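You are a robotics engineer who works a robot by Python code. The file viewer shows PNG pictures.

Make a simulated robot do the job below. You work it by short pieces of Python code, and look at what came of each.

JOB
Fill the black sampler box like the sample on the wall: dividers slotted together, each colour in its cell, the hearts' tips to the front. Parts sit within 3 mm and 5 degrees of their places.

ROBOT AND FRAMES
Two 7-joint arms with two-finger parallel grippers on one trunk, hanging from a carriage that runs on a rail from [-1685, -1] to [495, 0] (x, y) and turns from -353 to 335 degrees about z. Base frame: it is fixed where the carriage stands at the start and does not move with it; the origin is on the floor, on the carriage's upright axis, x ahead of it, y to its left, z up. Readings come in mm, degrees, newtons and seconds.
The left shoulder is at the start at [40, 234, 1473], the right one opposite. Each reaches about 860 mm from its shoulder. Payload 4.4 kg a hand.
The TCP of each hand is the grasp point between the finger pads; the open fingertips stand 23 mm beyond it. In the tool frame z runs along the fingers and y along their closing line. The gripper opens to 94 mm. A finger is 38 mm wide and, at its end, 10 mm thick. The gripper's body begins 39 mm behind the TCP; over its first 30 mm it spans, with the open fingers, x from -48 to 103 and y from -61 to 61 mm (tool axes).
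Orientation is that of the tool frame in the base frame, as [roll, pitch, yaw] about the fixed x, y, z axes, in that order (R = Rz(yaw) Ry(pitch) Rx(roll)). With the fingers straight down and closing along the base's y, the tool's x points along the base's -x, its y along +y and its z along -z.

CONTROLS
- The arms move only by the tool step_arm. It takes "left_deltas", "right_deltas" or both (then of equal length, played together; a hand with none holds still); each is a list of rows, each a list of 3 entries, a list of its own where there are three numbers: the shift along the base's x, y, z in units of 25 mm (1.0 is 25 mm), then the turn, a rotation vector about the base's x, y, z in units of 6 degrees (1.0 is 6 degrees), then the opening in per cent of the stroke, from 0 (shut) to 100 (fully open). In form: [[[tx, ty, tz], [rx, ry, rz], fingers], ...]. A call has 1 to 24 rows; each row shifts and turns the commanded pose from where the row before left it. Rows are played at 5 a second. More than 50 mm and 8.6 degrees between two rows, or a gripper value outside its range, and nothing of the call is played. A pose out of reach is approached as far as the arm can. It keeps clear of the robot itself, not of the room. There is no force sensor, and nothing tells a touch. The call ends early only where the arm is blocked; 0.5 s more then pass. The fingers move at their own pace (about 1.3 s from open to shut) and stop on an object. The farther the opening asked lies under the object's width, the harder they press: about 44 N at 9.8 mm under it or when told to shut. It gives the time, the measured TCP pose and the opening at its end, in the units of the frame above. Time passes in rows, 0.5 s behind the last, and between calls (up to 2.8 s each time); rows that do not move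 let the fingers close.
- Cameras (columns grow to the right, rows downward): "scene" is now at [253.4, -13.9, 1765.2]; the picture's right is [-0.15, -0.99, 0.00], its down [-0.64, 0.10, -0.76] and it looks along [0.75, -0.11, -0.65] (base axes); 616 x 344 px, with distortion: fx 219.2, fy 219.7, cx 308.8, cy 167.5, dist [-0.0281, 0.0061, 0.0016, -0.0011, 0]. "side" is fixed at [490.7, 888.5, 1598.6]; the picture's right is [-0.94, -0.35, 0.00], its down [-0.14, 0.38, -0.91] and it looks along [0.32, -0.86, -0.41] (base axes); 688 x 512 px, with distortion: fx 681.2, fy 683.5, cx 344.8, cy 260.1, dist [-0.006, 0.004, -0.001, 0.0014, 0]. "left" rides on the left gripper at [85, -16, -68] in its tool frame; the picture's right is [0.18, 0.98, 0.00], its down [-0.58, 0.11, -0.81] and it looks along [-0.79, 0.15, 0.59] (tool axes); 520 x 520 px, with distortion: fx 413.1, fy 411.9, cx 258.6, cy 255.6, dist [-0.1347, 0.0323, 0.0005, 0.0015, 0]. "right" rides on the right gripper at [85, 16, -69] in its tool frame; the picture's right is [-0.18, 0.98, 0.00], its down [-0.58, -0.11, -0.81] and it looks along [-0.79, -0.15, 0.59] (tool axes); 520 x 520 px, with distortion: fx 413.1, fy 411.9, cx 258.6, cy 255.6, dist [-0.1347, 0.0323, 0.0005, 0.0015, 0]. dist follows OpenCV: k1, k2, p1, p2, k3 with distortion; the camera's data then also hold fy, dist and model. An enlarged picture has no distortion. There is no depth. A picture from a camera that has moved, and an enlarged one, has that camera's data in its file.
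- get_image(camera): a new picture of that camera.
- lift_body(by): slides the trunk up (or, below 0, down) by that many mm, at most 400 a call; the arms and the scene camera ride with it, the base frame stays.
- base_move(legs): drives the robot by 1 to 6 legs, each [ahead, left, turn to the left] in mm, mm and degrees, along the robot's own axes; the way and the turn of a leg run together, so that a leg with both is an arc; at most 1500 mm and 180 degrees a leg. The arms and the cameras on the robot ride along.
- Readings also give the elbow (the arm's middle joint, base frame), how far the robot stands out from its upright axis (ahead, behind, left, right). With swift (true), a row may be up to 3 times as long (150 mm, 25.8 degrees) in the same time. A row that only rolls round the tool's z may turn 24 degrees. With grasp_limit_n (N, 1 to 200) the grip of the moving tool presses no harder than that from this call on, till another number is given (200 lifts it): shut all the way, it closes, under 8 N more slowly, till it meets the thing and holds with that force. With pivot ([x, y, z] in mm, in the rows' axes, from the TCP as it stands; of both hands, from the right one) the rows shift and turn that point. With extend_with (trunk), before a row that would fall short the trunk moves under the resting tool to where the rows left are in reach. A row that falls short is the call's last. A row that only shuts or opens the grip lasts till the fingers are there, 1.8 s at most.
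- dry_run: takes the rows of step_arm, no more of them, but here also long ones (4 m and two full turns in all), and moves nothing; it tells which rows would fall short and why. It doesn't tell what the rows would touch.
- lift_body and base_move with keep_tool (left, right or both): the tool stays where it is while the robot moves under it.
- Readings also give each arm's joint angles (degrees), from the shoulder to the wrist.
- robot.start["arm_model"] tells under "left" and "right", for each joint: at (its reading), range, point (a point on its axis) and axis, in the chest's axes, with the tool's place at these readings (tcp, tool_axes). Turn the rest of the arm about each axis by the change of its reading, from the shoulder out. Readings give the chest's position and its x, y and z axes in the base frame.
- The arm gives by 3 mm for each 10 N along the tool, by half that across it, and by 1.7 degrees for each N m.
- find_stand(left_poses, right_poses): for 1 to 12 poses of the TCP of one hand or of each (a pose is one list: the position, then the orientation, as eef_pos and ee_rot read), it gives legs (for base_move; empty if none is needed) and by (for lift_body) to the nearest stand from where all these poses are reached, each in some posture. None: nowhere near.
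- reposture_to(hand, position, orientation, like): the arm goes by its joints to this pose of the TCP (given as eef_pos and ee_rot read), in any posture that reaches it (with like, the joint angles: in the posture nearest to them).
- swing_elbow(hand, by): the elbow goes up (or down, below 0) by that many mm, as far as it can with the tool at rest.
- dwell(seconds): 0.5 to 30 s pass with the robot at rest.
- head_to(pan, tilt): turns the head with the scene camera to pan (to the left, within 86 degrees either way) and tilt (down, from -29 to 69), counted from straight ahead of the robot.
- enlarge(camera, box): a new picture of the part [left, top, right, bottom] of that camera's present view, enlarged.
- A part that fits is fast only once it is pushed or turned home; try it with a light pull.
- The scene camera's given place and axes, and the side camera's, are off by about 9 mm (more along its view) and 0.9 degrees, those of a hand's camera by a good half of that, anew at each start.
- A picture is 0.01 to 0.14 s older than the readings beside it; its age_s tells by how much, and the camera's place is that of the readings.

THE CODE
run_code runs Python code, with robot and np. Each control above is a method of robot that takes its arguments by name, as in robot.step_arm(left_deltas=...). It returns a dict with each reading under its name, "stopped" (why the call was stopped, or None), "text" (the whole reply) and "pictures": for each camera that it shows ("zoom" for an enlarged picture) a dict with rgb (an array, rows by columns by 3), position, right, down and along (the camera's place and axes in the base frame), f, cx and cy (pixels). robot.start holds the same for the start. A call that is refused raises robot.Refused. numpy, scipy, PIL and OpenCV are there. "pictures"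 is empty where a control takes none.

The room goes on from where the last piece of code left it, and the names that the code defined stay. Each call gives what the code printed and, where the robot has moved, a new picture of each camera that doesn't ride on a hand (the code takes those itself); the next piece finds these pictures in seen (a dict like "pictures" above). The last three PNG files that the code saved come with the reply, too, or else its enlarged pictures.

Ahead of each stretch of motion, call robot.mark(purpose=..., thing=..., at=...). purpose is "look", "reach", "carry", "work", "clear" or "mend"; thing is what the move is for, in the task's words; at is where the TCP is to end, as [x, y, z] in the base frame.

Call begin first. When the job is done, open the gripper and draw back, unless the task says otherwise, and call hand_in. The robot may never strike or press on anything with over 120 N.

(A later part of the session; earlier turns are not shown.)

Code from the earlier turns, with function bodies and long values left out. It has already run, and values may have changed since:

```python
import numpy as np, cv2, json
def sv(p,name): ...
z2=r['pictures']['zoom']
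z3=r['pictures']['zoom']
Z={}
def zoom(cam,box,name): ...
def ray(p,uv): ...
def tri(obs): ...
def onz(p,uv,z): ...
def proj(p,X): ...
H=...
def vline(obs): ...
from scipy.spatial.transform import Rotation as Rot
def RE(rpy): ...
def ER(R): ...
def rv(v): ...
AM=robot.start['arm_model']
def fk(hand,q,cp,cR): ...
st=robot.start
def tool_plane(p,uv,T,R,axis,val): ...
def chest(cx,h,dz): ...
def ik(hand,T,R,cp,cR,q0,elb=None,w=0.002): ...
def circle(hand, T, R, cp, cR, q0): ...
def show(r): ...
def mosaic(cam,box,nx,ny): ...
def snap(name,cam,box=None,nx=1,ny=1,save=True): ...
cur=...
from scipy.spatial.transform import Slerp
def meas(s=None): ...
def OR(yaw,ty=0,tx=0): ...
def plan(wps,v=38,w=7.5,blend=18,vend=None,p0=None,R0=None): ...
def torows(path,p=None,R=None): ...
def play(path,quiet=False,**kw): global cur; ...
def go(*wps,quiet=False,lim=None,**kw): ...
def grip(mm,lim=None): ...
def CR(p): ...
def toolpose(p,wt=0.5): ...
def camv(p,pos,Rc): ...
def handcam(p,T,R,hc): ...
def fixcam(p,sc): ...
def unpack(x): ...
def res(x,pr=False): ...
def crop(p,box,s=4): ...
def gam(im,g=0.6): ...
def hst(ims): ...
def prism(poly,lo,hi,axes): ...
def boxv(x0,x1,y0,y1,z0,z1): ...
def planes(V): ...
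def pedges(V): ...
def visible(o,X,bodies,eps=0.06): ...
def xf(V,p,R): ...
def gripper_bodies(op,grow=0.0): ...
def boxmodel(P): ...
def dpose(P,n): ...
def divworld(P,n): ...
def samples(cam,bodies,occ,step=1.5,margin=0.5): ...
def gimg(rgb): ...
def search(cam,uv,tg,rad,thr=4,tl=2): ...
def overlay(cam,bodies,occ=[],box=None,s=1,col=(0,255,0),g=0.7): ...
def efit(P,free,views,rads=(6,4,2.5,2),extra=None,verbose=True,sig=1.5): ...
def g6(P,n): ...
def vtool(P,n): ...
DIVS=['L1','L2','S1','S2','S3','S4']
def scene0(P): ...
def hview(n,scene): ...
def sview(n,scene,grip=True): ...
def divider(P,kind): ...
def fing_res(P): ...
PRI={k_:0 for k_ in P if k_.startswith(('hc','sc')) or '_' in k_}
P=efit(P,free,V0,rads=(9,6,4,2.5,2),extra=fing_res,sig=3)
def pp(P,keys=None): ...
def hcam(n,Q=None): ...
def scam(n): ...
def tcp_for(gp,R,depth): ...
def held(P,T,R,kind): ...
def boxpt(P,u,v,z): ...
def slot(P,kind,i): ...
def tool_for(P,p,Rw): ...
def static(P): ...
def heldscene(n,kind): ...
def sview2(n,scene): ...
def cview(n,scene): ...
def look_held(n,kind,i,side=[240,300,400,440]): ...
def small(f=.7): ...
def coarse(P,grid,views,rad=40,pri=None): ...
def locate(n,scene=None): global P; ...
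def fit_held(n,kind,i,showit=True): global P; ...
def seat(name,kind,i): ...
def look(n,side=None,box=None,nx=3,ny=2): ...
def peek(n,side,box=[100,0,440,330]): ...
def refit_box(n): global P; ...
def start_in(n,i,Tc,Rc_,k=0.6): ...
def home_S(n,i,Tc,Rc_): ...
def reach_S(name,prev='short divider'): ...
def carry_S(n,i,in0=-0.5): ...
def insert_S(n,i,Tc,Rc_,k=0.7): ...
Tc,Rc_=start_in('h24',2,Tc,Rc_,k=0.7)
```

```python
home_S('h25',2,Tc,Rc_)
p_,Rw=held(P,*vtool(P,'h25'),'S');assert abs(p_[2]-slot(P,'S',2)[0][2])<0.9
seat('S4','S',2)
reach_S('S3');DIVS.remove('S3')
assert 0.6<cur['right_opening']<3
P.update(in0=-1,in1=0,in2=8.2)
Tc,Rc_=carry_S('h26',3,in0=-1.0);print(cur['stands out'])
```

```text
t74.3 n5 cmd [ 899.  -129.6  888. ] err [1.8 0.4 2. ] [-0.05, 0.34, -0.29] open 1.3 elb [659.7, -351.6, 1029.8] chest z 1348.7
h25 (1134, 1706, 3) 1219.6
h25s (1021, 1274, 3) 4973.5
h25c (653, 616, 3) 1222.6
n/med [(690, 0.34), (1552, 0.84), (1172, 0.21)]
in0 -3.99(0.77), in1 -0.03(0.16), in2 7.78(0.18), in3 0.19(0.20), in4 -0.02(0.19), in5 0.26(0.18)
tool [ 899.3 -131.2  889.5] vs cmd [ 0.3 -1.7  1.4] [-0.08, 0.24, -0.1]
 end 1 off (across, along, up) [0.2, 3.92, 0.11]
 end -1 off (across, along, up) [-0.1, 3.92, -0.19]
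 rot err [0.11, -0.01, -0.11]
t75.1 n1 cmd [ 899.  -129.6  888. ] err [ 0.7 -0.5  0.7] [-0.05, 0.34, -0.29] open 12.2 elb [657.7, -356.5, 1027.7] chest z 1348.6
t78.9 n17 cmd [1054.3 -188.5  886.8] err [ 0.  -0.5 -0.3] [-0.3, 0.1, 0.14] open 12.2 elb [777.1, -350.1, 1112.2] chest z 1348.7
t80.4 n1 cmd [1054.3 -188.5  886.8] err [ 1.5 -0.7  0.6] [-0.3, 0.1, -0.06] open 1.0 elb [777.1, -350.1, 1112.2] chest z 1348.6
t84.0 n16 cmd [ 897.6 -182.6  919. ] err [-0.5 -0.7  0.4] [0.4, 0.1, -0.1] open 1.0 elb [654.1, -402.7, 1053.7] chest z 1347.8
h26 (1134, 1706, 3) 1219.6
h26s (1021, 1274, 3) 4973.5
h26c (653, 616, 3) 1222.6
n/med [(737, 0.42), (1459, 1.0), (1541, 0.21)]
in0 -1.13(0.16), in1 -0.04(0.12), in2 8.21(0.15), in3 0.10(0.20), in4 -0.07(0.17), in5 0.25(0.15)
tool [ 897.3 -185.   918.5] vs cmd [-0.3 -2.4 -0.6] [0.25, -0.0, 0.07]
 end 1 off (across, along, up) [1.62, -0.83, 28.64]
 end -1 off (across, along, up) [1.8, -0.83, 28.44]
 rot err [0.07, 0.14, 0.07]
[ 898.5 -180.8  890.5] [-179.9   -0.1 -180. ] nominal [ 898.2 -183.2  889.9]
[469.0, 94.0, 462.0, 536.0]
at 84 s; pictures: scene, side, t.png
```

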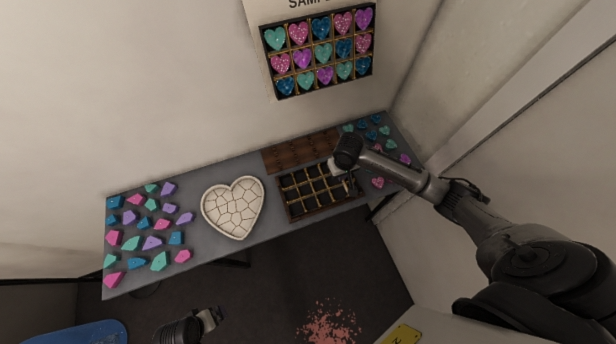

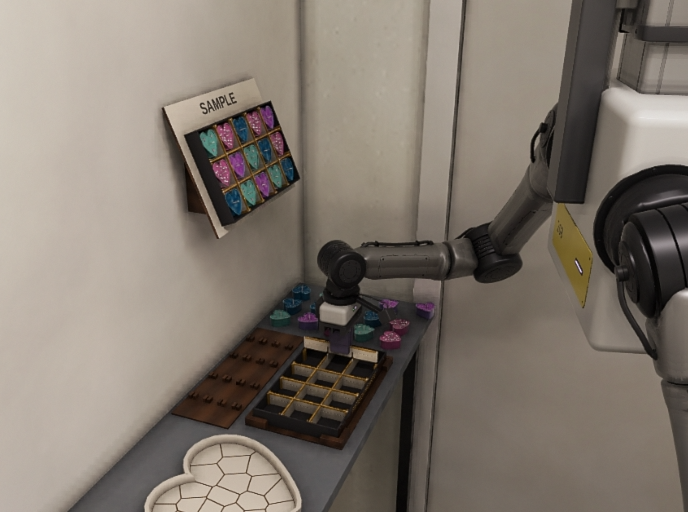

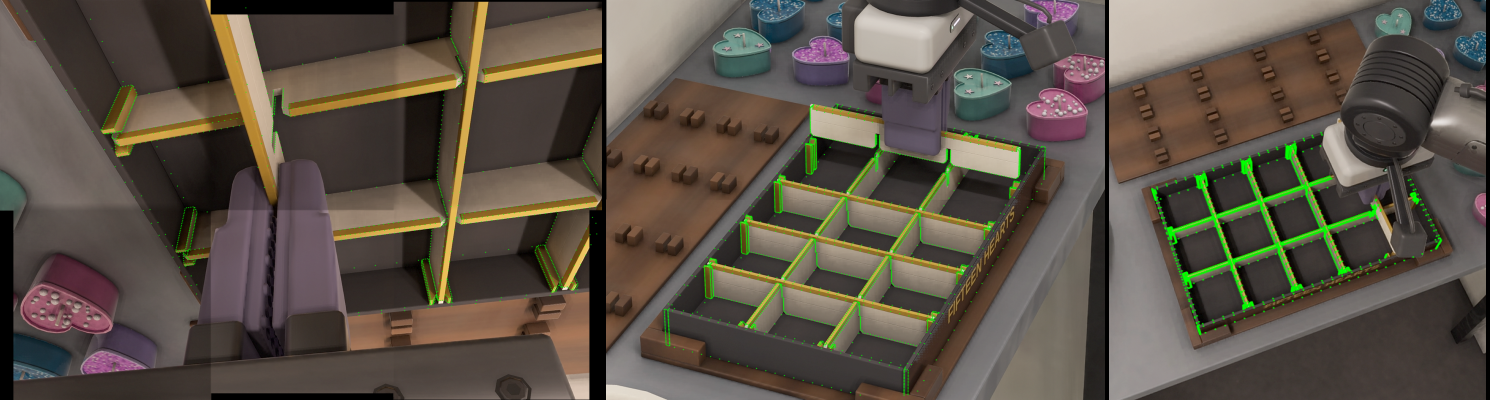

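```python
def refit_from(n,views=None):
    global P
    old=dict(P);fr={'bx':1,'by':1,'byaw':.3};fr.update({'cc%d'%j_:2 if j_<3 else .2 for j_ in range(6)})
    for d in DIVS: fr.update({d+'x':.7,d+'y':.7,d+'z':1,d+'a':.3})
    P=efit(P,fr,views or [sview2(n,static),cview(n,static)],rads=(6,4,3,2),sig=3)
    print({k_:round(float(P[k_]-old[k_]),2) for k_ in fr if k_[:2]!='cc'})
refit_from('h26')
Tc,Rc_=fit_held('h26','S',3,showit=False);print(Tc)
Tc,Rc_=start_in('h27',3,Tc,Rc_,k=0.72)
```

```text
n/med [(1557, 0.22), (1559, 0.21)]
{'bx': 0.04, 'by': 0.56, 'byaw': -0.28, 'L2x': 0.17, 'L2y': 0.43, 'L2z': -0.25, 'L2a': -0.29, 'L1x': -0.1, 'L1y': -0.08, 'L1z': -0.15, 'L1a': -0.24, 'S2x': 0.22, 'S2y': 0.48, 'S2z': -0.22, 'S2a': -0.22, 'S1x': -0.28, 'S1y': 0.44, 'S1z': -0.26, 'S1a': -0.14, 'S4x': -0.02, 'S4y': 0.58, 'S4z': -0.3, 'S4a': -0.27}
n/med [(762, 0.34), (1682, 0.22), (1574, 0.21)]
in0 -1.13(0.16), in1 0.04(0.13), in2 7.64(0.15), in3 0.14(0.20), in4 -0.08(0.17), in5 0.28(0.15)
tool [ 897.1 -184.5  918.3] vs cmd [-0.5 -1.9 -0.7] [0.3, 0.14, -0.13]
 end 1 off (across, along, up) [1.52, -0.76, 28.83]
 end -1 off (across, along, up) [1.85, -0.76, 29.01]
 rot err [-0.06, 0.16, 0.12]
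[ 898.3 -180.9  890.1]
t85.1 n4 cmd [ 898.2 -181.4  906.9] err [-1.2  0.1  0.7] [0.26, -0.14, 0.02] open 1.0 elb [655.5, -400.7, 1051.8] chest z 1347.8
h27 (1134, 1706, 3) 1219.6
h27s (1021, 1274, 3) 4973.5
h27c (653, 616, 3) 1222.6
n/med [(702, 0.33), (1704, 0.54), (1582, 0.22)]
in0 -1.12(0.16), in1 0.02(0.13), in2 8.04(0.15), in3 0.15(0.20), in4 -0.03(0.17), in5 0.24(0.16)
tool [ 897.4 -182.8  906.6] vs cmd [-0.7 -1.4 -0.3] [0.21, -0.18, -0.04]
 end 1 off (across, along, up) [-0.03, -0.24, 17.17]
 end -1 off (across, along, up) [0.33, -0.24, 16.45]
 rot err [0.27, -0.1, 0.13]
[ 898.6 -181.3  890.1] [-179.9   -0.2  179.8]
at 85 s; pictures: scene, side, t.png
```

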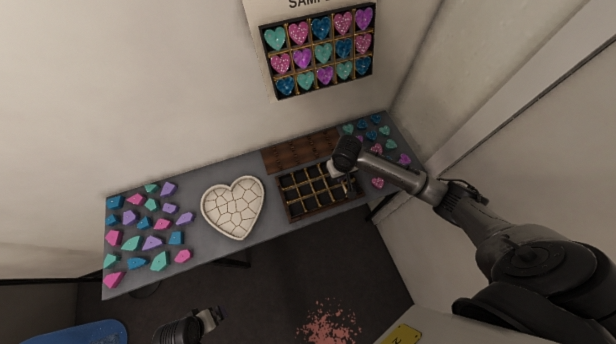

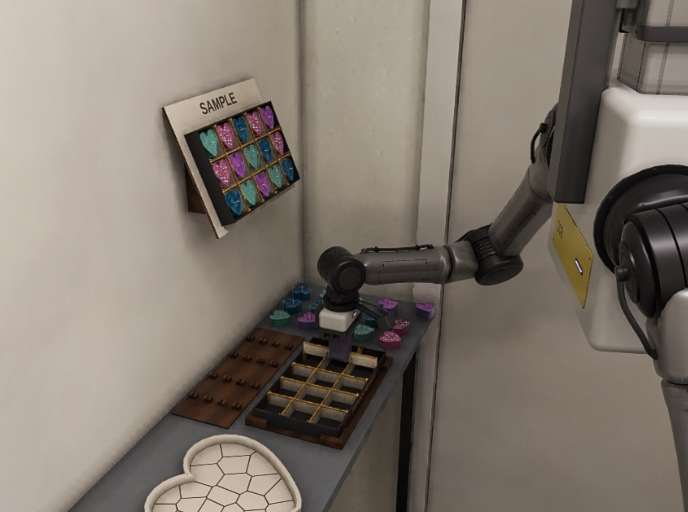

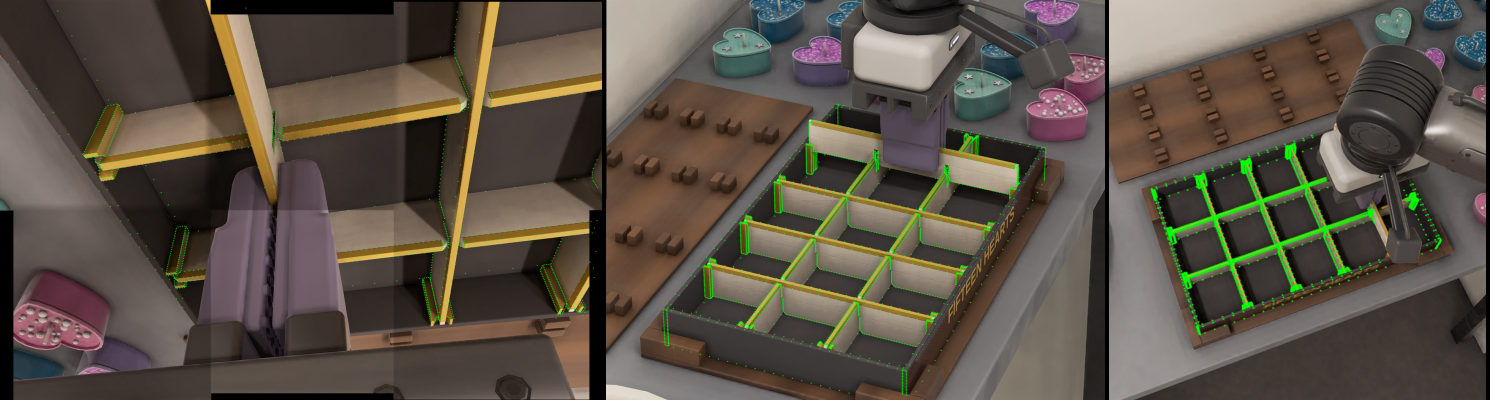

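```python
home_S('h28',3,Tc,Rc_)
def rect(cam,z,x0,x1,y0,y1,s=10):
    """top view at height z: up = +x, left = +y"""
    xs=np.arange(x1,x0,-1/s);ys=np.arange(y1,y0,-1/s);Y,X_=np.meshgrid(ys,xs)
    uv=proj(cam,np.stack([X_.ravel(),Y.ravel(),np.full(X_.size,z)],1)).reshape(*X_.shape,2).astype(np.float32)
    return cv2.remap(cam['rgb'],uv[...,0],uv[...,1],cv2.INTER_CUBIC)
c2_,c3_,cs=hcam('h2'),hcam('h3'),scam('s1')
print(tri([(c2_,(229,277)),(cs,(868,466))]),tri([(c2_,(185,88)),(cs,(923,478))]),tri([(c2_,(220,48)),(cs,(921,511))]))
sv(hst([gam(rect(c2_,871,805,865,-340,-280,8),.7),gam(rect(c3_,871,935,995,-345,-285,8),.7),gam(rect(cs,871,805,865,-340,-280,8),.7)]),'t2.png')
```

```text
t86.4 n5 cmd [ 898.6 -181.3  888.9] err [-0.6 -1.7  2. ] [0.16, -0.11, -0.15] open 1.0 elb [651.6, -396.8, 1050.4] chest z 1347.9
h28 (1134, 1706, 3) 1219.6
h28s (1021, 1274, 3) 4973.5
h28c (653, 616, 3) 1222.6
n/med [(612, 0.3), (1695, 0.28), (1581, 0.21)]
in0 -0.93(0.26), in1 0.06(0.14), in2 7.75(0.16), in3 0.18(0.20), in4 0.01(0.18), in5 0.27(0.18)
tool [ 898.4 -183.2  889.1] vs cmd [-0.1 -1.9  0.2] [0.21, -0.11, -0.1]
 end 1 off (across, along, up) [0.62, 0.37, -0.56]
 end -1 off (across, along, up) [0.36, 0.37, -0.28]
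 rot err [-0.1, -0.04, -0.1]
(array([ 843.2, -312. ,  873.6]), [1.1, 1.1]) (array([ 809.5, -308.2,  874.3]), [0.4, 0.4]) (array([ 810.5, -308.8,  853.3]), [0.3, 0.3])
at 86 s; pictures: scene, side, t.png, t2.png
```

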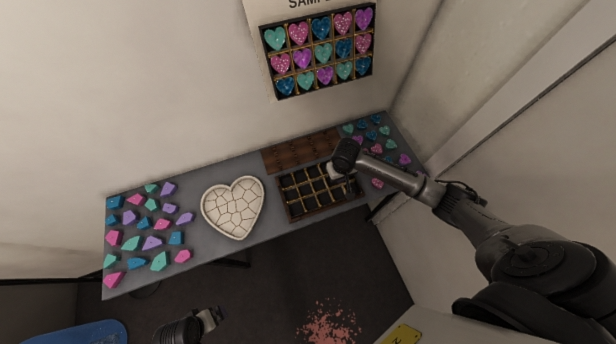

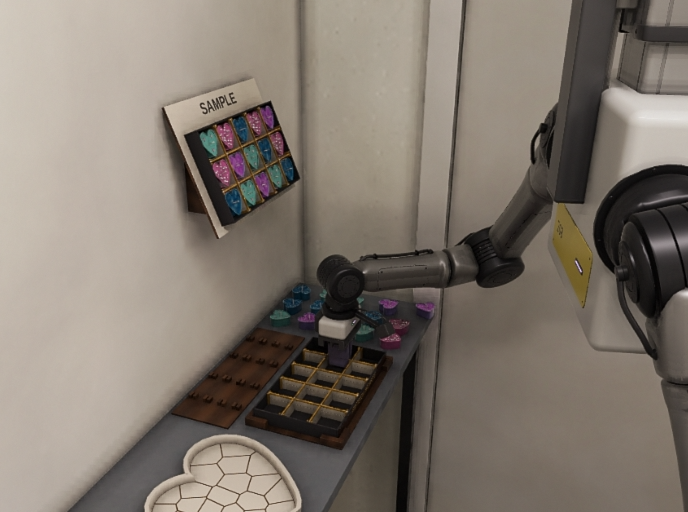

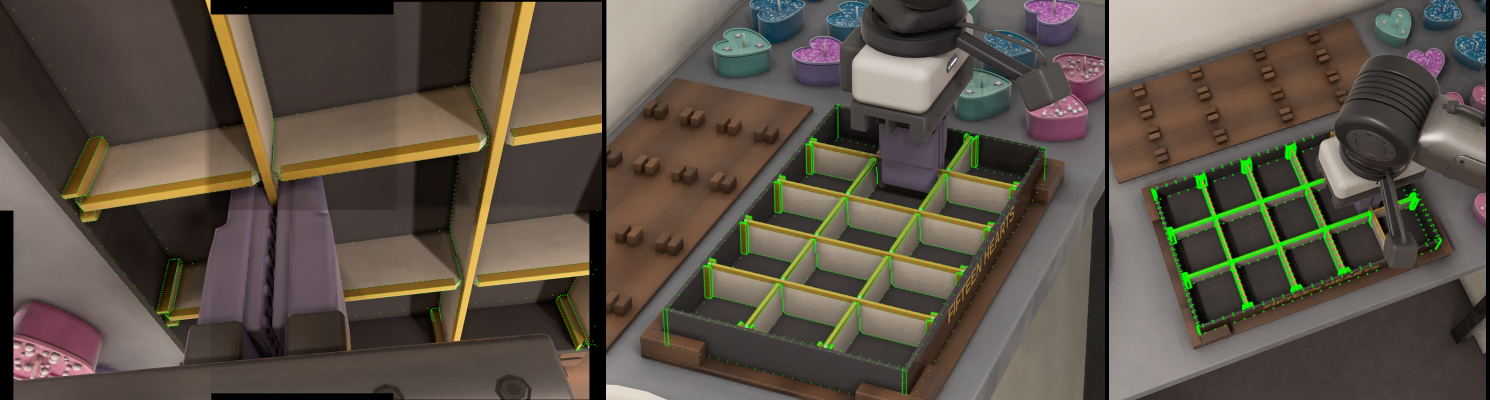

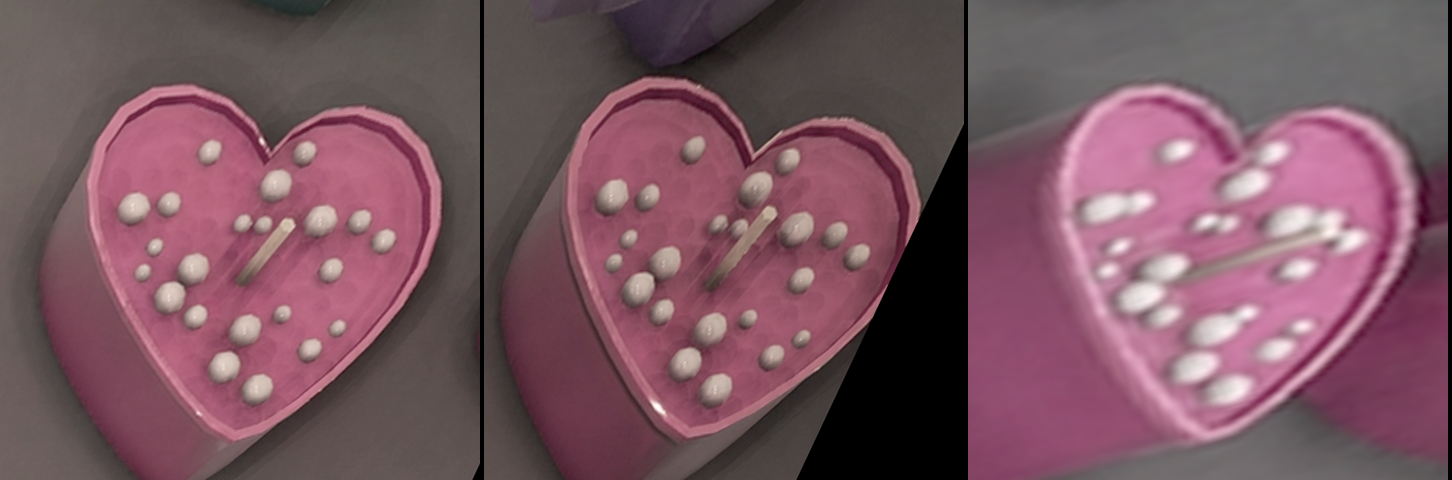

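```python
seat('S3','S',3)
Lp=np.array([(237,440),(222,436),(197,415),(158,372),(125,320),(100,260),(87,190),(93,148),(118,106),(152,87),(192,85),(230,100),(258,128),(272,151)],float)
ax=np.array([35,-289.]);ax/=np.linalg.norm(ax);lf=np.array([ax[1],-ax[0]])
q=np.stack([(Lp-Lp[0])@ax,(Lp-Lp[0])@lf],1)/8*0.988
q[:,0]-=(q[:,0].max()+q[:,0].min())/2;q[0,1]=0;q[-1,1]=0;print(q.T)
HB=q.copy();tg_=np.gradient(HB,axis=0);HN=np.stack([-tg_[:,1],tg_[:,0]],1);HN/=np.linalg.norm(HN,axis=1)[:,None];HN[0]=[-1,0];HN[-1]=[1,0]
NH=len(HB)
for i in range(NH): P['o_%d'%i]=0.
P.update(H_h=22.3,H_z=851.5,H_b=1.0,H_r=1.2)
def houtline(P): return HB+HN*np.array([P['o_%d'%i] for i in range(NH)])[:,None]
def heart(P):
    """local: +x to the lobes, z=0 at the rim"""
    o=houtline(P);B=[];n=NH
    for s_ in (1,-1):
        V=prism(o*[1,s_],-P['H_h'],0,(0,1,2));V[:n,:2]*=P['H_b']
        B.append((V,list(range(n-1))+list(range(n,2*n-1))))
    return B
def hworld(P,n,z=None):
    R=rv([0,0,P[n+'_a']]);p=np.array([P[n+'_x'],P[n+'_y'],P.get(n+'_z',P['H_z']+P['H_h'])]);return [(xf(V,p,R),u) for V,u in heart(P)]
cols={'teal':'T','blue':'B','pink':'K','purple':'V'};HEARTS=[];cnt={}
cz3=fixcam(z3,g6(P,'sc'))
for (cn,u1,u2) in H:
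    cnt[cn]=cnt.get(cn,0)+1;n=cols[cn]+str(cnt[cn]);HEARTS.append(n);p=onz(cz3,u1,873.8);P[n+'_x'],P[n+'_y'],P[n+'_a']=p[0],p[1],0.
print([(n,round(P[n+'_x']),round(P[n+'_y'])) for n in HEARTS])
P.update(K3_x=830.5,K3_y=-311,K3_a=-6.9,K1_x=961,K1_y=-317,K1_a=-11)
czs=fixcam(Z['h19c'],g6(P,'cc'))
sv(hst([gam(rect(cs,873.8,770,1135,-520,-280,2.5),.7),gam(rect(fixcam(z2,g6(P,'cc')),873.8,770,1135,-520,-280,2.5),.7)]),'t.png')
```

```text
[[-21.4 -21.2 -19.  -14.3  -8.4  -1.4   7.   12.2  17.8  20.6  21.4  20.2  17.1  14.5]
 [  0.    1.9   5.3  10.7  15.5  19.5  22.1  22.   19.5  15.7  10.8   5.9   2.1   0. ]]
[('T1', 1089, -309), ('B1', 1086, -369), ('B2', 1095, -440), ('V1', 1026, -320), ('B3', 1025, -385), ('T2', 1026, -446), ('K1', 964, -312), ('K2', 958, -374), ('T3', 960, -433), ('T4', 894, -318), ('B4', 895, -382), ('V2', 882, -448), ('K3', 833, -308), ('K4', 832, -369), ('V3', 798, -464)]
at 86 s; pictures: t.png
```

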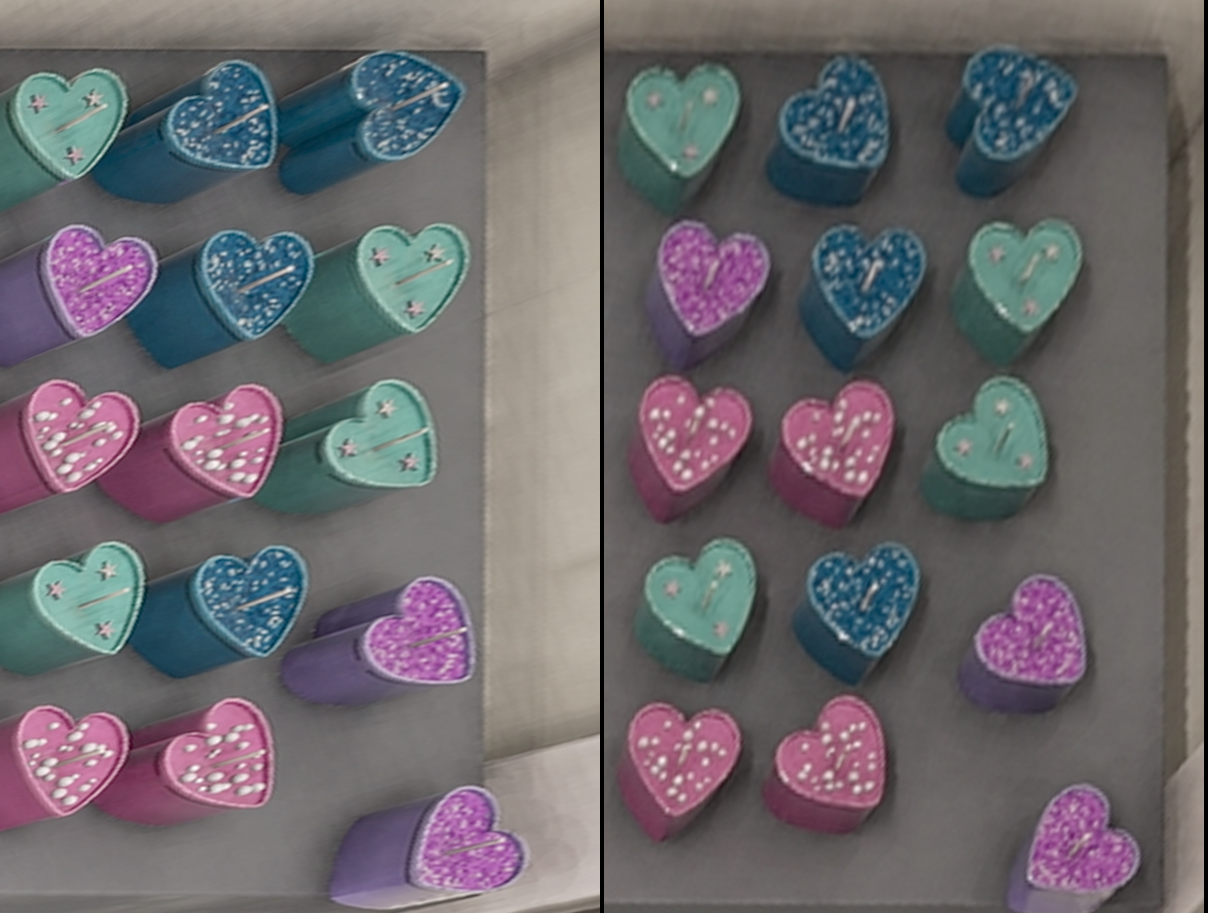

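```python
TN={'T1':((78,180),(70,84)),'B1':((270,163),(205,97)),'B2':((465,88),(374,110)),'V1':((83,337),(106,243)),'B3':((250,341),(260,246)),'T2':((417,333),(412,240)),'K1':((66,492),(86,398)),'K2':((250,497),(220,405)),'T3':((432,482),(364,418)),'T4':((116,652),(82,566)),'B4':((267,655),(247,562)),'V2':((469,677),(399,615)),'K3':((66,815),(75,720)),'K4':((267,802),(207,735)),'V3':((424,890),(494,828))}
for n,(t_,n_) in TN.items():
    t_=np.array([1135-t_[1]/2.5,-280-t_[0]/2.5]);n_=np.array([1135-n_[1]/2.5,-280-n_[0]/2.5]);d=(n_-t_)/np.linalg.norm(n_-t_)
    c_=t_+21.4*d;P[n+'_x'],P[n+'_y'],P[n+'_a']=c_[0],c_[1],np.degrees(np.arctan2(d[1],d[0]))
ONT=list(HEARTS)
def hscene(P): return sum([hworld(P,n) for n in ONT],[])
Z['c0']=z2;Z['c0']['state']=st
for j_ in range(6): P['c0_%d'%j_]=P['cc%d'%j_];PRI['c0_%d'%j_]=P['cc%d'%j_]
def plainview(n,key,scene): return lambda P:(fixcam(Z[n],g6(P,key)),scene(P),[])
VH=[plainview('s1','sc',hscene),hview('h2',hscene),hview('h3',hscene)]
fr={}
for n in HEARTS: fr.update({n+'_x':2,n+'_y':2,n+'_a':4})
P=efit(P,fr,VH[:1],rads=(5,3),sig=3)
fr.update({'o_%d'%i:0.7 for i in range(NH)});fr.update(H_h=1.5,H_z=1.5,H_b=0.03)
for i in range(NH): PRI['o_%d'%i]=0
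P=efit(P,fr,VH,rads=(6,4,3,2),sig=3)
pp(P,['H_h','H_z','H_b']);print(houtline(P).T)
for n in HEARTS: print(n,np.array([P[n+'_x'],P[n+'_y'],P[n+'_a']]),end='; ')
sv(overlay(*VH[0](P),box=(400,250,1080,540),s=2.2),'t.png')
sv(hst([overlay(*VH[1](P),box=(0,20,450,600),s=1),overlay(*VH[2](P),box=(0,200,320,720),s=1.1)]),'t2.png')
```

```text
n/med [(1360, 0.43)]
n/med [(1326, 0.42), (214, 0.59), (109, 0.58)]
H_h 21.93(0.22), H_z 851.29(0.25), H_b 0.99(0.01)
[[-21.4 -21.3 -18.9 -14.   -8.2  -1.4   7.   12.3  17.6  20.4  21.5  20.4  17.2  14.4]
 [  0.    2.    5.3  10.5  15.3  19.4  22.   22.1  19.3  15.6  10.8   5.8   2.    0. ]]
T1 [1086.2 -310.2    4.2]; B1 [1085.4 -373.7   44.3]; B2 [1095.1 -443.7  103.6]; V1 [1022.  -319.5  -14.7]; B3 [1021.6 -382.6   -4.3]; T2 [1024.4 -445.6    2.7]; K1 [ 960.4 -312.3  -14.8]; K2 [ 957.5 -374.6   19. ]; T3 [ 957.6 -436.4   46.4]; T4 [ 894.3 -319.3   20.9]; B4 [ 894.2 -382.1   10.6]; V2 [ 878.8 -451.6   46.4]; K3 [ 830.7 -309.1   -7.3]; K4 [ 830.2 -372.4   40.3]; V3 [ 794.1 -464.9  -50.9];
at 86 s; pictures: t.png, t2.png
```

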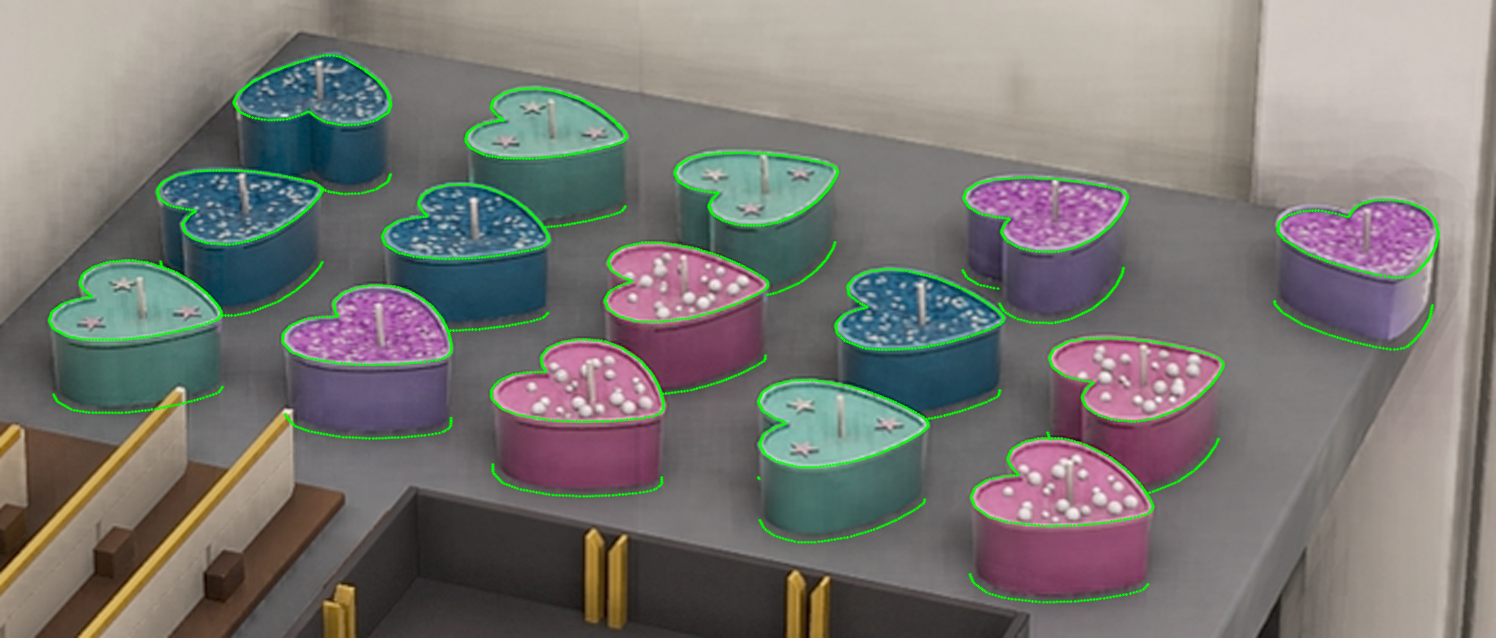

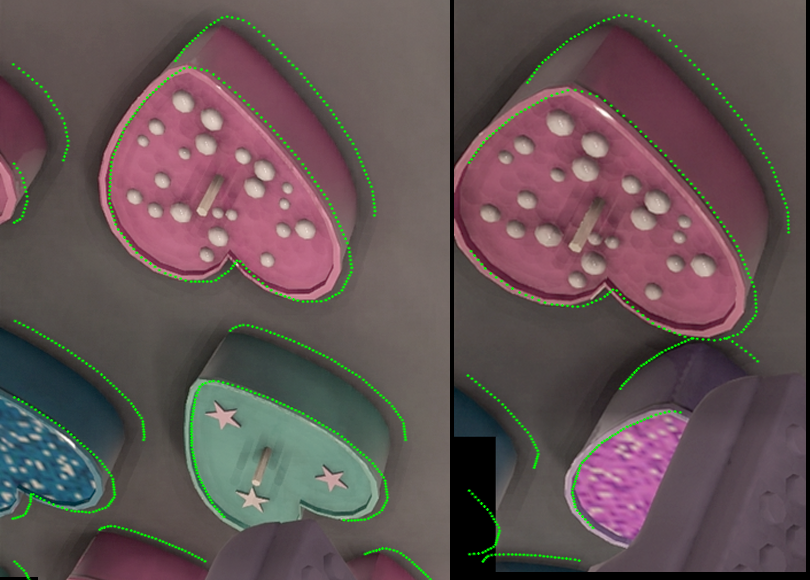

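```python
def setz(P,dh):
    o=scam('s1')['position'];z0_=P['H_z']+P['H_h']
    for n in HEARTS:
        k_=(z0_+dh-o[2])/(z0_-o[2]);P[n+'_x']=o[0]+(P[n+'_x']-o[0])*k_;P[n+'_y']=o[1]+(P[n+'_y']-o[1])*k_
    P['H_h']+=dh
setz(P,-1.0);P['H_b']=0.94
PRI.update(H_z=851.2)
fr.update(H_z=1.0,H_b=.05)
for n in ('h2','h3'):
    for j_ in range(6): fr[n+'_%d'%j_]=0.3 if j_<3 else .04; PRI[n+'_%d'%j_]=P[n+'_%d'%j_]
P=efit(P,fr,VH,rads=(8,6,4,3,2),sig=3)
pp(P,['H_h','H_z','H_b']);print(houtline(P).T)
for n in HEARTS: print(n,np.array([P[n+'_x'],P[n+'_y'],P[n+'_a']]),end='; ')
sv(hst([overlay(*VH[1](P),box=(0,20,450,600),s=1),overlay(*VH[2](P),box=(0,200,320,720),s=1.1),overlay(*VH[0](P),box=(730,320,1080,540),s=2.2)]),'t2.png')
```

```text
n/med [(1350, 0.39), (360, 0.22), (159, 0.25)]
H_h 20.10(0.17), H_z 851.70(0.24), H_b 0.94(0.01)
[[-21.6 -21.3 -19.  -13.9  -8.1  -1.4   7.   12.2  17.6  20.4  21.6  20.4  17.2  14.4]
 [  0.    2.    5.3  10.4  15.2  19.5  22.2  21.9  19.3  15.6  10.8   5.8   2.    0. ]]
T1 [1087.  -312.1    3.8]; B1 [1086.8 -375.4   43.4]; B2 [1096.4 -446.3  103.3]; V1 [1023.  -321.9  -13.7]; B3 [1022.7 -384.7   -2.9]; T2 [1025.4 -448.5    2.1]; K1 [ 961.  -314.7  -13.4]; K2 [ 958.3 -376.4   19.3]; T3 [ 958.7 -438.9   46.4]; T4 [ 895.2 -321.5   20. ]; B4 [ 894.8 -385.3   10.4]; V2 [ 879.6 -454.5   46.4]; K3 [ 831.3 -311.3   -7.2]; K4 [ 831.  -375.2   39.9]; V3 [ 795.8 -467.9  -54.4];
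at 86 s; pictures: t2.png
```

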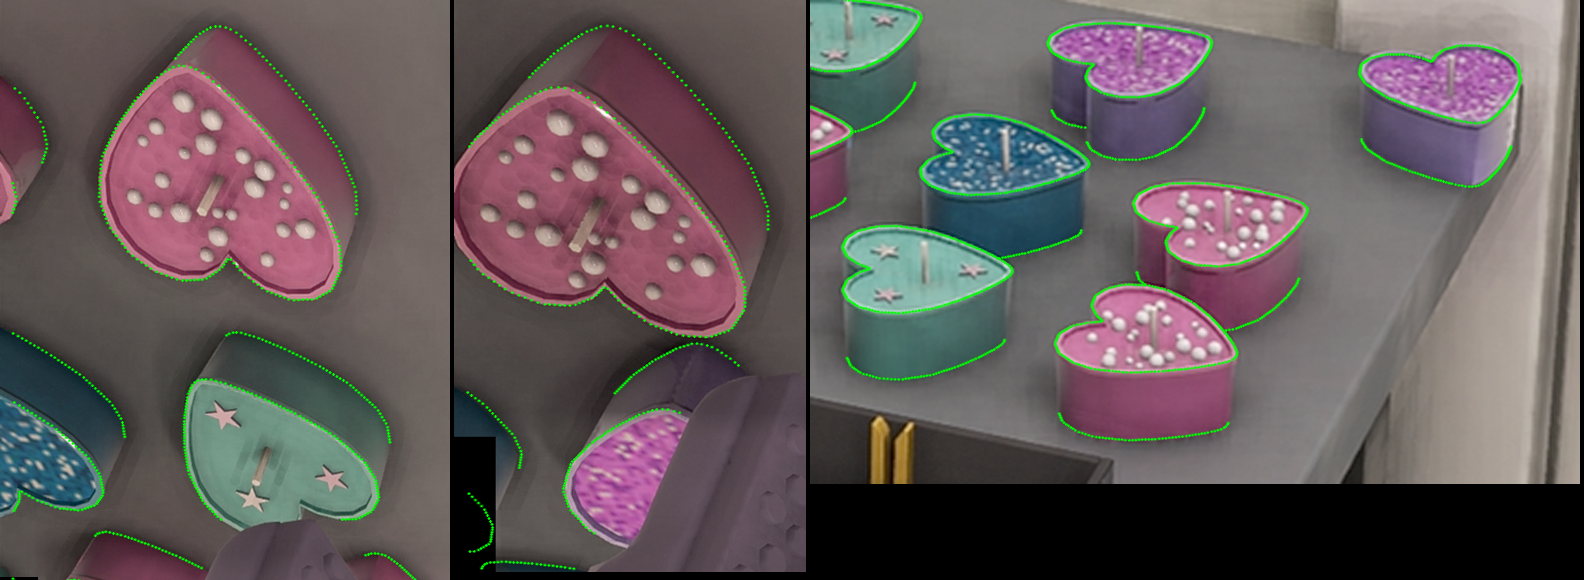

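```python
def swivel(q,cp,cR):
    t,r_,pts=fk('right',q,cp,cR);S_,E_,W_=pts[1],pts[3],pts[5];u=(W_-S_)/np.linalg.norm(W_-S_)
    dn=np.array([0,0,-1.]);dn-=u*(dn@u);dn/=np.linalg.norm(dn);out=np.cross(dn,u)
    return np.degrees(np.arctan2((E_-S_)@out,(E_-S_)@dn))
def jac(q,cp,cR):
    m=AM['right'];R=np.eye(3);t=np.zeros(3);ps=[];axs=[]
    for i in range(7):
        p=np.array(m['point'][i]);ax=np.array(m['axis'][i]);ax=ax/np.linalg.norm(ax)
        ps.append(cp+cR@(R@p+t));axs.append(cR@R@ax)
        Ri=rv(ax*(q[i]-m['at'][i]));t=t+R@(p-Ri@p);R=R@Ri
    T=cp+cR@(R@np.array(m['tcp'])+t);Rr=cR@R@np.array(m['tool_axes']).T
    J=np.array([np.r_[np.cross(a_,T-p)/1000,a_] for p,a_ in zip(ps,axs)]).T
    return T,Rr,J,np.array(ps)
def stchest(s): return np.array(s['chest position']),np.array(s['chest axes']).T
def track(q,T1,R1,cp,cR,n=12,W=np.ones(7)):
    T0,R0_,_,_=jac(q,cp,cR);q=q.copy();sl=Slerp([0,1],Rot.from_matrix([R0_,R1]))
    for s_ in np.r_[np.linspace(0,1,n+1)[1:],1,1]:
        T,R,J,_=jac(q,cp,cR);e_=np.r_[(T0+(T1-T0)*s_-T)/1000,Rot.from_matrix(sl(s_).as_matrix()@R.T).as_rotvec()]
        q+=np.degrees(W*(np.linalg.pinv(J*W)@e_))
    return q
prev=None
for n in ['h3','h4','h5','h6','h7','h8','h10','h11','h12','h13','h15','h16','h17','h19','h20','h21','h22','hs_side','h23','h25','h26','h28']:
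    s_=Z[n]['state'];q=np.array(s_['right_joint angles']);cp,cR=stchest(s_);T,R,_,ps=jac(q,cp,cR)
    pr_=swivel(track(prev,T,R,cp,cR),cp,cR) if prev is not None else 0
    print(n,q,'sw',round(swivel(q,cp,cR),1),'minnorm',round(pr_,1),'fk err',T-meas(s_)[0]);prev=q
ch1=hcam('h1');cs=scam('s1')
print('frame',vline([(cs,(975,250)),(ch1,(585,1020))]),vline([(cs,(1075,250)),(ch1,(545,1020))]),vline([(cs,(1088,250)),(ch1,(500,1020))]))
print('table right',onz(cs,(535,265),851.2),onz(cs,(800,311),851.2),onz(cs,(960,341),851.2))
print('floor door',onz(ch1,(640,45),0),onz(ch1,(664,134),0),onz(ch1,(679,136),0),onz(ch1,(700,205),0),onz(ch1,(735,425),0),onz(ch1,(750,483),0))
```

```text
h3 [  14.9   37.2  -18.8  111.3   42.4 -109.3   29.2] sw 45.3 minnorm 0 fk err [-0.3 -0.5 -0.2]
h4 [ 25.5  41.5 -37.1 101.8  47.9 -97.1  -1.3] sw 57.0 minnorm 51.5 fk err [ 0.2 -0.1  0.8]
h5 [ 40.2  34.6 -48.2  80.2  46.8 -86.8 -44.3] sw 59.0 minnorm 59.0 fk err [ 0.3 -0.6  0.3]
h6 [ 45.1  26.9 -49.6  63.8  45.2 -81.7 -50.2] sw 56.3 minnorm 56.4 fk err [ 0.7  0.5 -0.1]
h7 [ 44.3  25.7 -49.7  60.7  44.7 -78.5 -51.4] sw 56.1 minnorm 56.2 fk err [ 0.2 -0.4  0.4]
h8 [ 24.8  39.7 -49.6 109.3  44.  -94.  -24.8] sw 58.7 minnorm 58.8 fk err [0.7 1.4 1. ]
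h10 [ 23.7  38.8 -50.6 105.1  42.5 -90.1 -26.9] sw 59.2 minnorm 59.1 fk err [-0.3  1.1  1. ]
h11 [ 40.7  31.1 -49.3  73.5  36.1 -73.8 -44. ] sw 58.0 minnorm 58.0 fk err [0.1 1.1 0.7]
h12 [ 40.8  28.6 -49.8  66.9  35.4 -69.4 -46. ] sw 57.5 minnorm 57.6 fk err [0.5 1.4 1. ]
h13 [ 29.9  36.6 -48.7  99.7  45.9 -93.6 -30.9] sw 57.5 minnorm 57.5 fk err [-0.5  0.9 -0.4]
h15 [ 28.8  35.4 -49.7  95.4  44.2 -89.7 -32.7] sw 57.8 minnorm 57.8 fk err [-0.4  0.5  0.3]
h16 [ 42.6  20.  -51.7  66.9  43.4 -86.2 -41.6] sw 51.5 minnorm 51.4 fk err [-0.4 -1.5  0.6]
h17 [  20.3   16.8  -32.4   98.6   25.6 -106.2   50. ] sw 29.3 minnorm 29.2 fk err [-0.2 -0.4 -0.6]
h19 [  19.    16.4  -33.3   95.6   24.4 -102.3   49.3] sw 29.2 minnorm 29.3 fk err [-0.1 -0.4  1.6]
h20 [ 46.2  17.  -51.4  57.   43.9 -83.6 -46.7] sw 51.1 minnorm 52.1 fk err [-0.4  0.9  0.9]
h21 [  17.2   23.5  -30.2  103.4   29.6 -105.3   49. ] sw 34.9 minnorm 34.3 fk err [0.2 0.4 1.9]
h22 [  16.3   22.9  -31.    99.2   28.5 -101.    47.5] sw 35.0 minnorm 35.1 fk err [-0.2  0.3  1.3]
hs_side [ 34.7  37.7 -45.   75.9  49.8 -83.6 -51.4] sw 61.5 minnorm 62.6 fk err [ 0.   0.7 -0.1]
h23 [  14.1   30.3  -27.2  106.3   34.2 -103.    47.1] sw 41.3 minnorm 41.1 fk err [ 1.  -0.7  3.2]
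h25 [ 13.2  29.2 -28.3 101.8  32.3 -98.6  46. ] sw 41.3 minnorm 41.4 fk err [-1.7 -0.5  0.5]
h26 [ 11.1  37.7 -25.2 107.3  39.6 -98.8  45.8] sw 49.7 minnorm 47.0 fk err [ 0.4  0.5 -0.9]
h28 [ 10.5  36.4 -26.6 103.2  37.4 -94.9  44.5] sw 49.7 minnorm 49.7 fk err [ 1.1  1.6 -1.5]
frame [ 841.3 -523.2] [ 777.4 -512.5] [ 773.2 -531.2]
table right [1133.8 -514.9  851.2] [ 950.9 -516.6  851.2] [ 845.4 -514.7  851.2]
floor door [ 710.5 -531.5    0. ] [ 777.1 -533.4    0. ] [ 780.9 -521.7    0. ] [ 838.6 -520.7    0. ] [1056.9 -548.6    0. ] [1128.5 -551.6    0. ]
at 86 s; pictures: none, as the robot has not moved
```

```python
o=houtline(P);HO=np.vstack([o,o[-2:0:-1]*[1,-1]])
x_,y_=HO[:,0],HO[:,1];cr=x_*np.roll(y_,-1)-np.roll(x_,-1)*y_;COM=np.array([((x_+np.roll(x_,-1))*cr).sum()/(3*cr.sum()),0]);print('com',COM)
def contact(b,soft=0.35):
    """b: hand yaw minus heart yaw. returns width, centre on the closing line, contact ranges along the pad (+ = away from camera)"""
    ex=np.array([np.cos(np.radians(b)),np.sin(np.radians(b))]);ey=np.array([-ex[1],ex[0]])
    D_=np.vstack([HO[i]+(HO[(i+1)%len(HO)]-HO[i])*t for i in range(len(HO)) for t in np.linspace(0,1,12,endpoint=False)]);u=D_@ex;v=D_@ey
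    a_=u[v>v.max()-soft];b_=u[v<v.min()+soft]
    return v.max()-v.min(),(v.max()+v.min())/2,(a_.min(),a_.max()),(b_.min(),b_.max()),COM@ex
for b_ in range(0,95,5):
    w_,c_,ra,rb,cm=contact(b_);print(b_,round(w_,1),round(c_,1),np.array(ra),np.array(rb),round(cm,1))
```

```text
com [2.7 0. ]
0 44.4 0.0 [ 6.3 12.2] [ 6.3 12.2] 2.7
5 44.4 -0.7 [ 7.5 11. ] [ 5.  11.2] 2.7
10 44.3 -1.5 [ 8.5 12. ] [5.6 9.2] 2.7
15 43.9 -2.3 [ 4.4 13.3] [4.8 7.6] 2.7
20 43.6 -3.0 [ 4.  12.7] [3.1 7.4] 2.6
25 43.3 -3.3 [5.  9.2] [1.  8.1] 2.5
30 43.2 -3.9 [ 2.5 10. ] [1.1 6.3] 2.4
35 43.0 -4.4 [-2.3 10. ] [1.4 4.1] 2.2
40 43.0 -4.6 [-7.6  5.5] [0.1 2.6] 2.1
45 43.3 -4.5 [-11.3   0.6] [-2.2  1.1] 1.9
50 43.8 -4.0 [-12.2  -4.6] [-4.   1.2] 1.8
55 44.3 -3.5 [-11.2  -4.8] [-5.7 -0.3] 1.6
60 45.0 -3.0 [-9.7 -5.2] [-5.6 -2.1] 1.4
65 45.3 -2.5 [-8.3 -5.6] [-7.  -3.9] 1.2
70 45.3 -1.9 [-7.1 -4.5] [-8.4 -4.8] 0.9
75 44.9 -1.3 [-5.8 -3. ] [-10.5  -4.4] 0.7
80 44.5 -0.9 [-4.5 -1.1] [-11.8  -6.1] 0.5
85 44.0 -0.5 [-3.2  0.4] [-10.9  -8. ] 0.2
90 43.2 0.0 [-2.  2.] [-12.  12.] 0.0
at 86 s; pictures: none, as the robot has not moved
```

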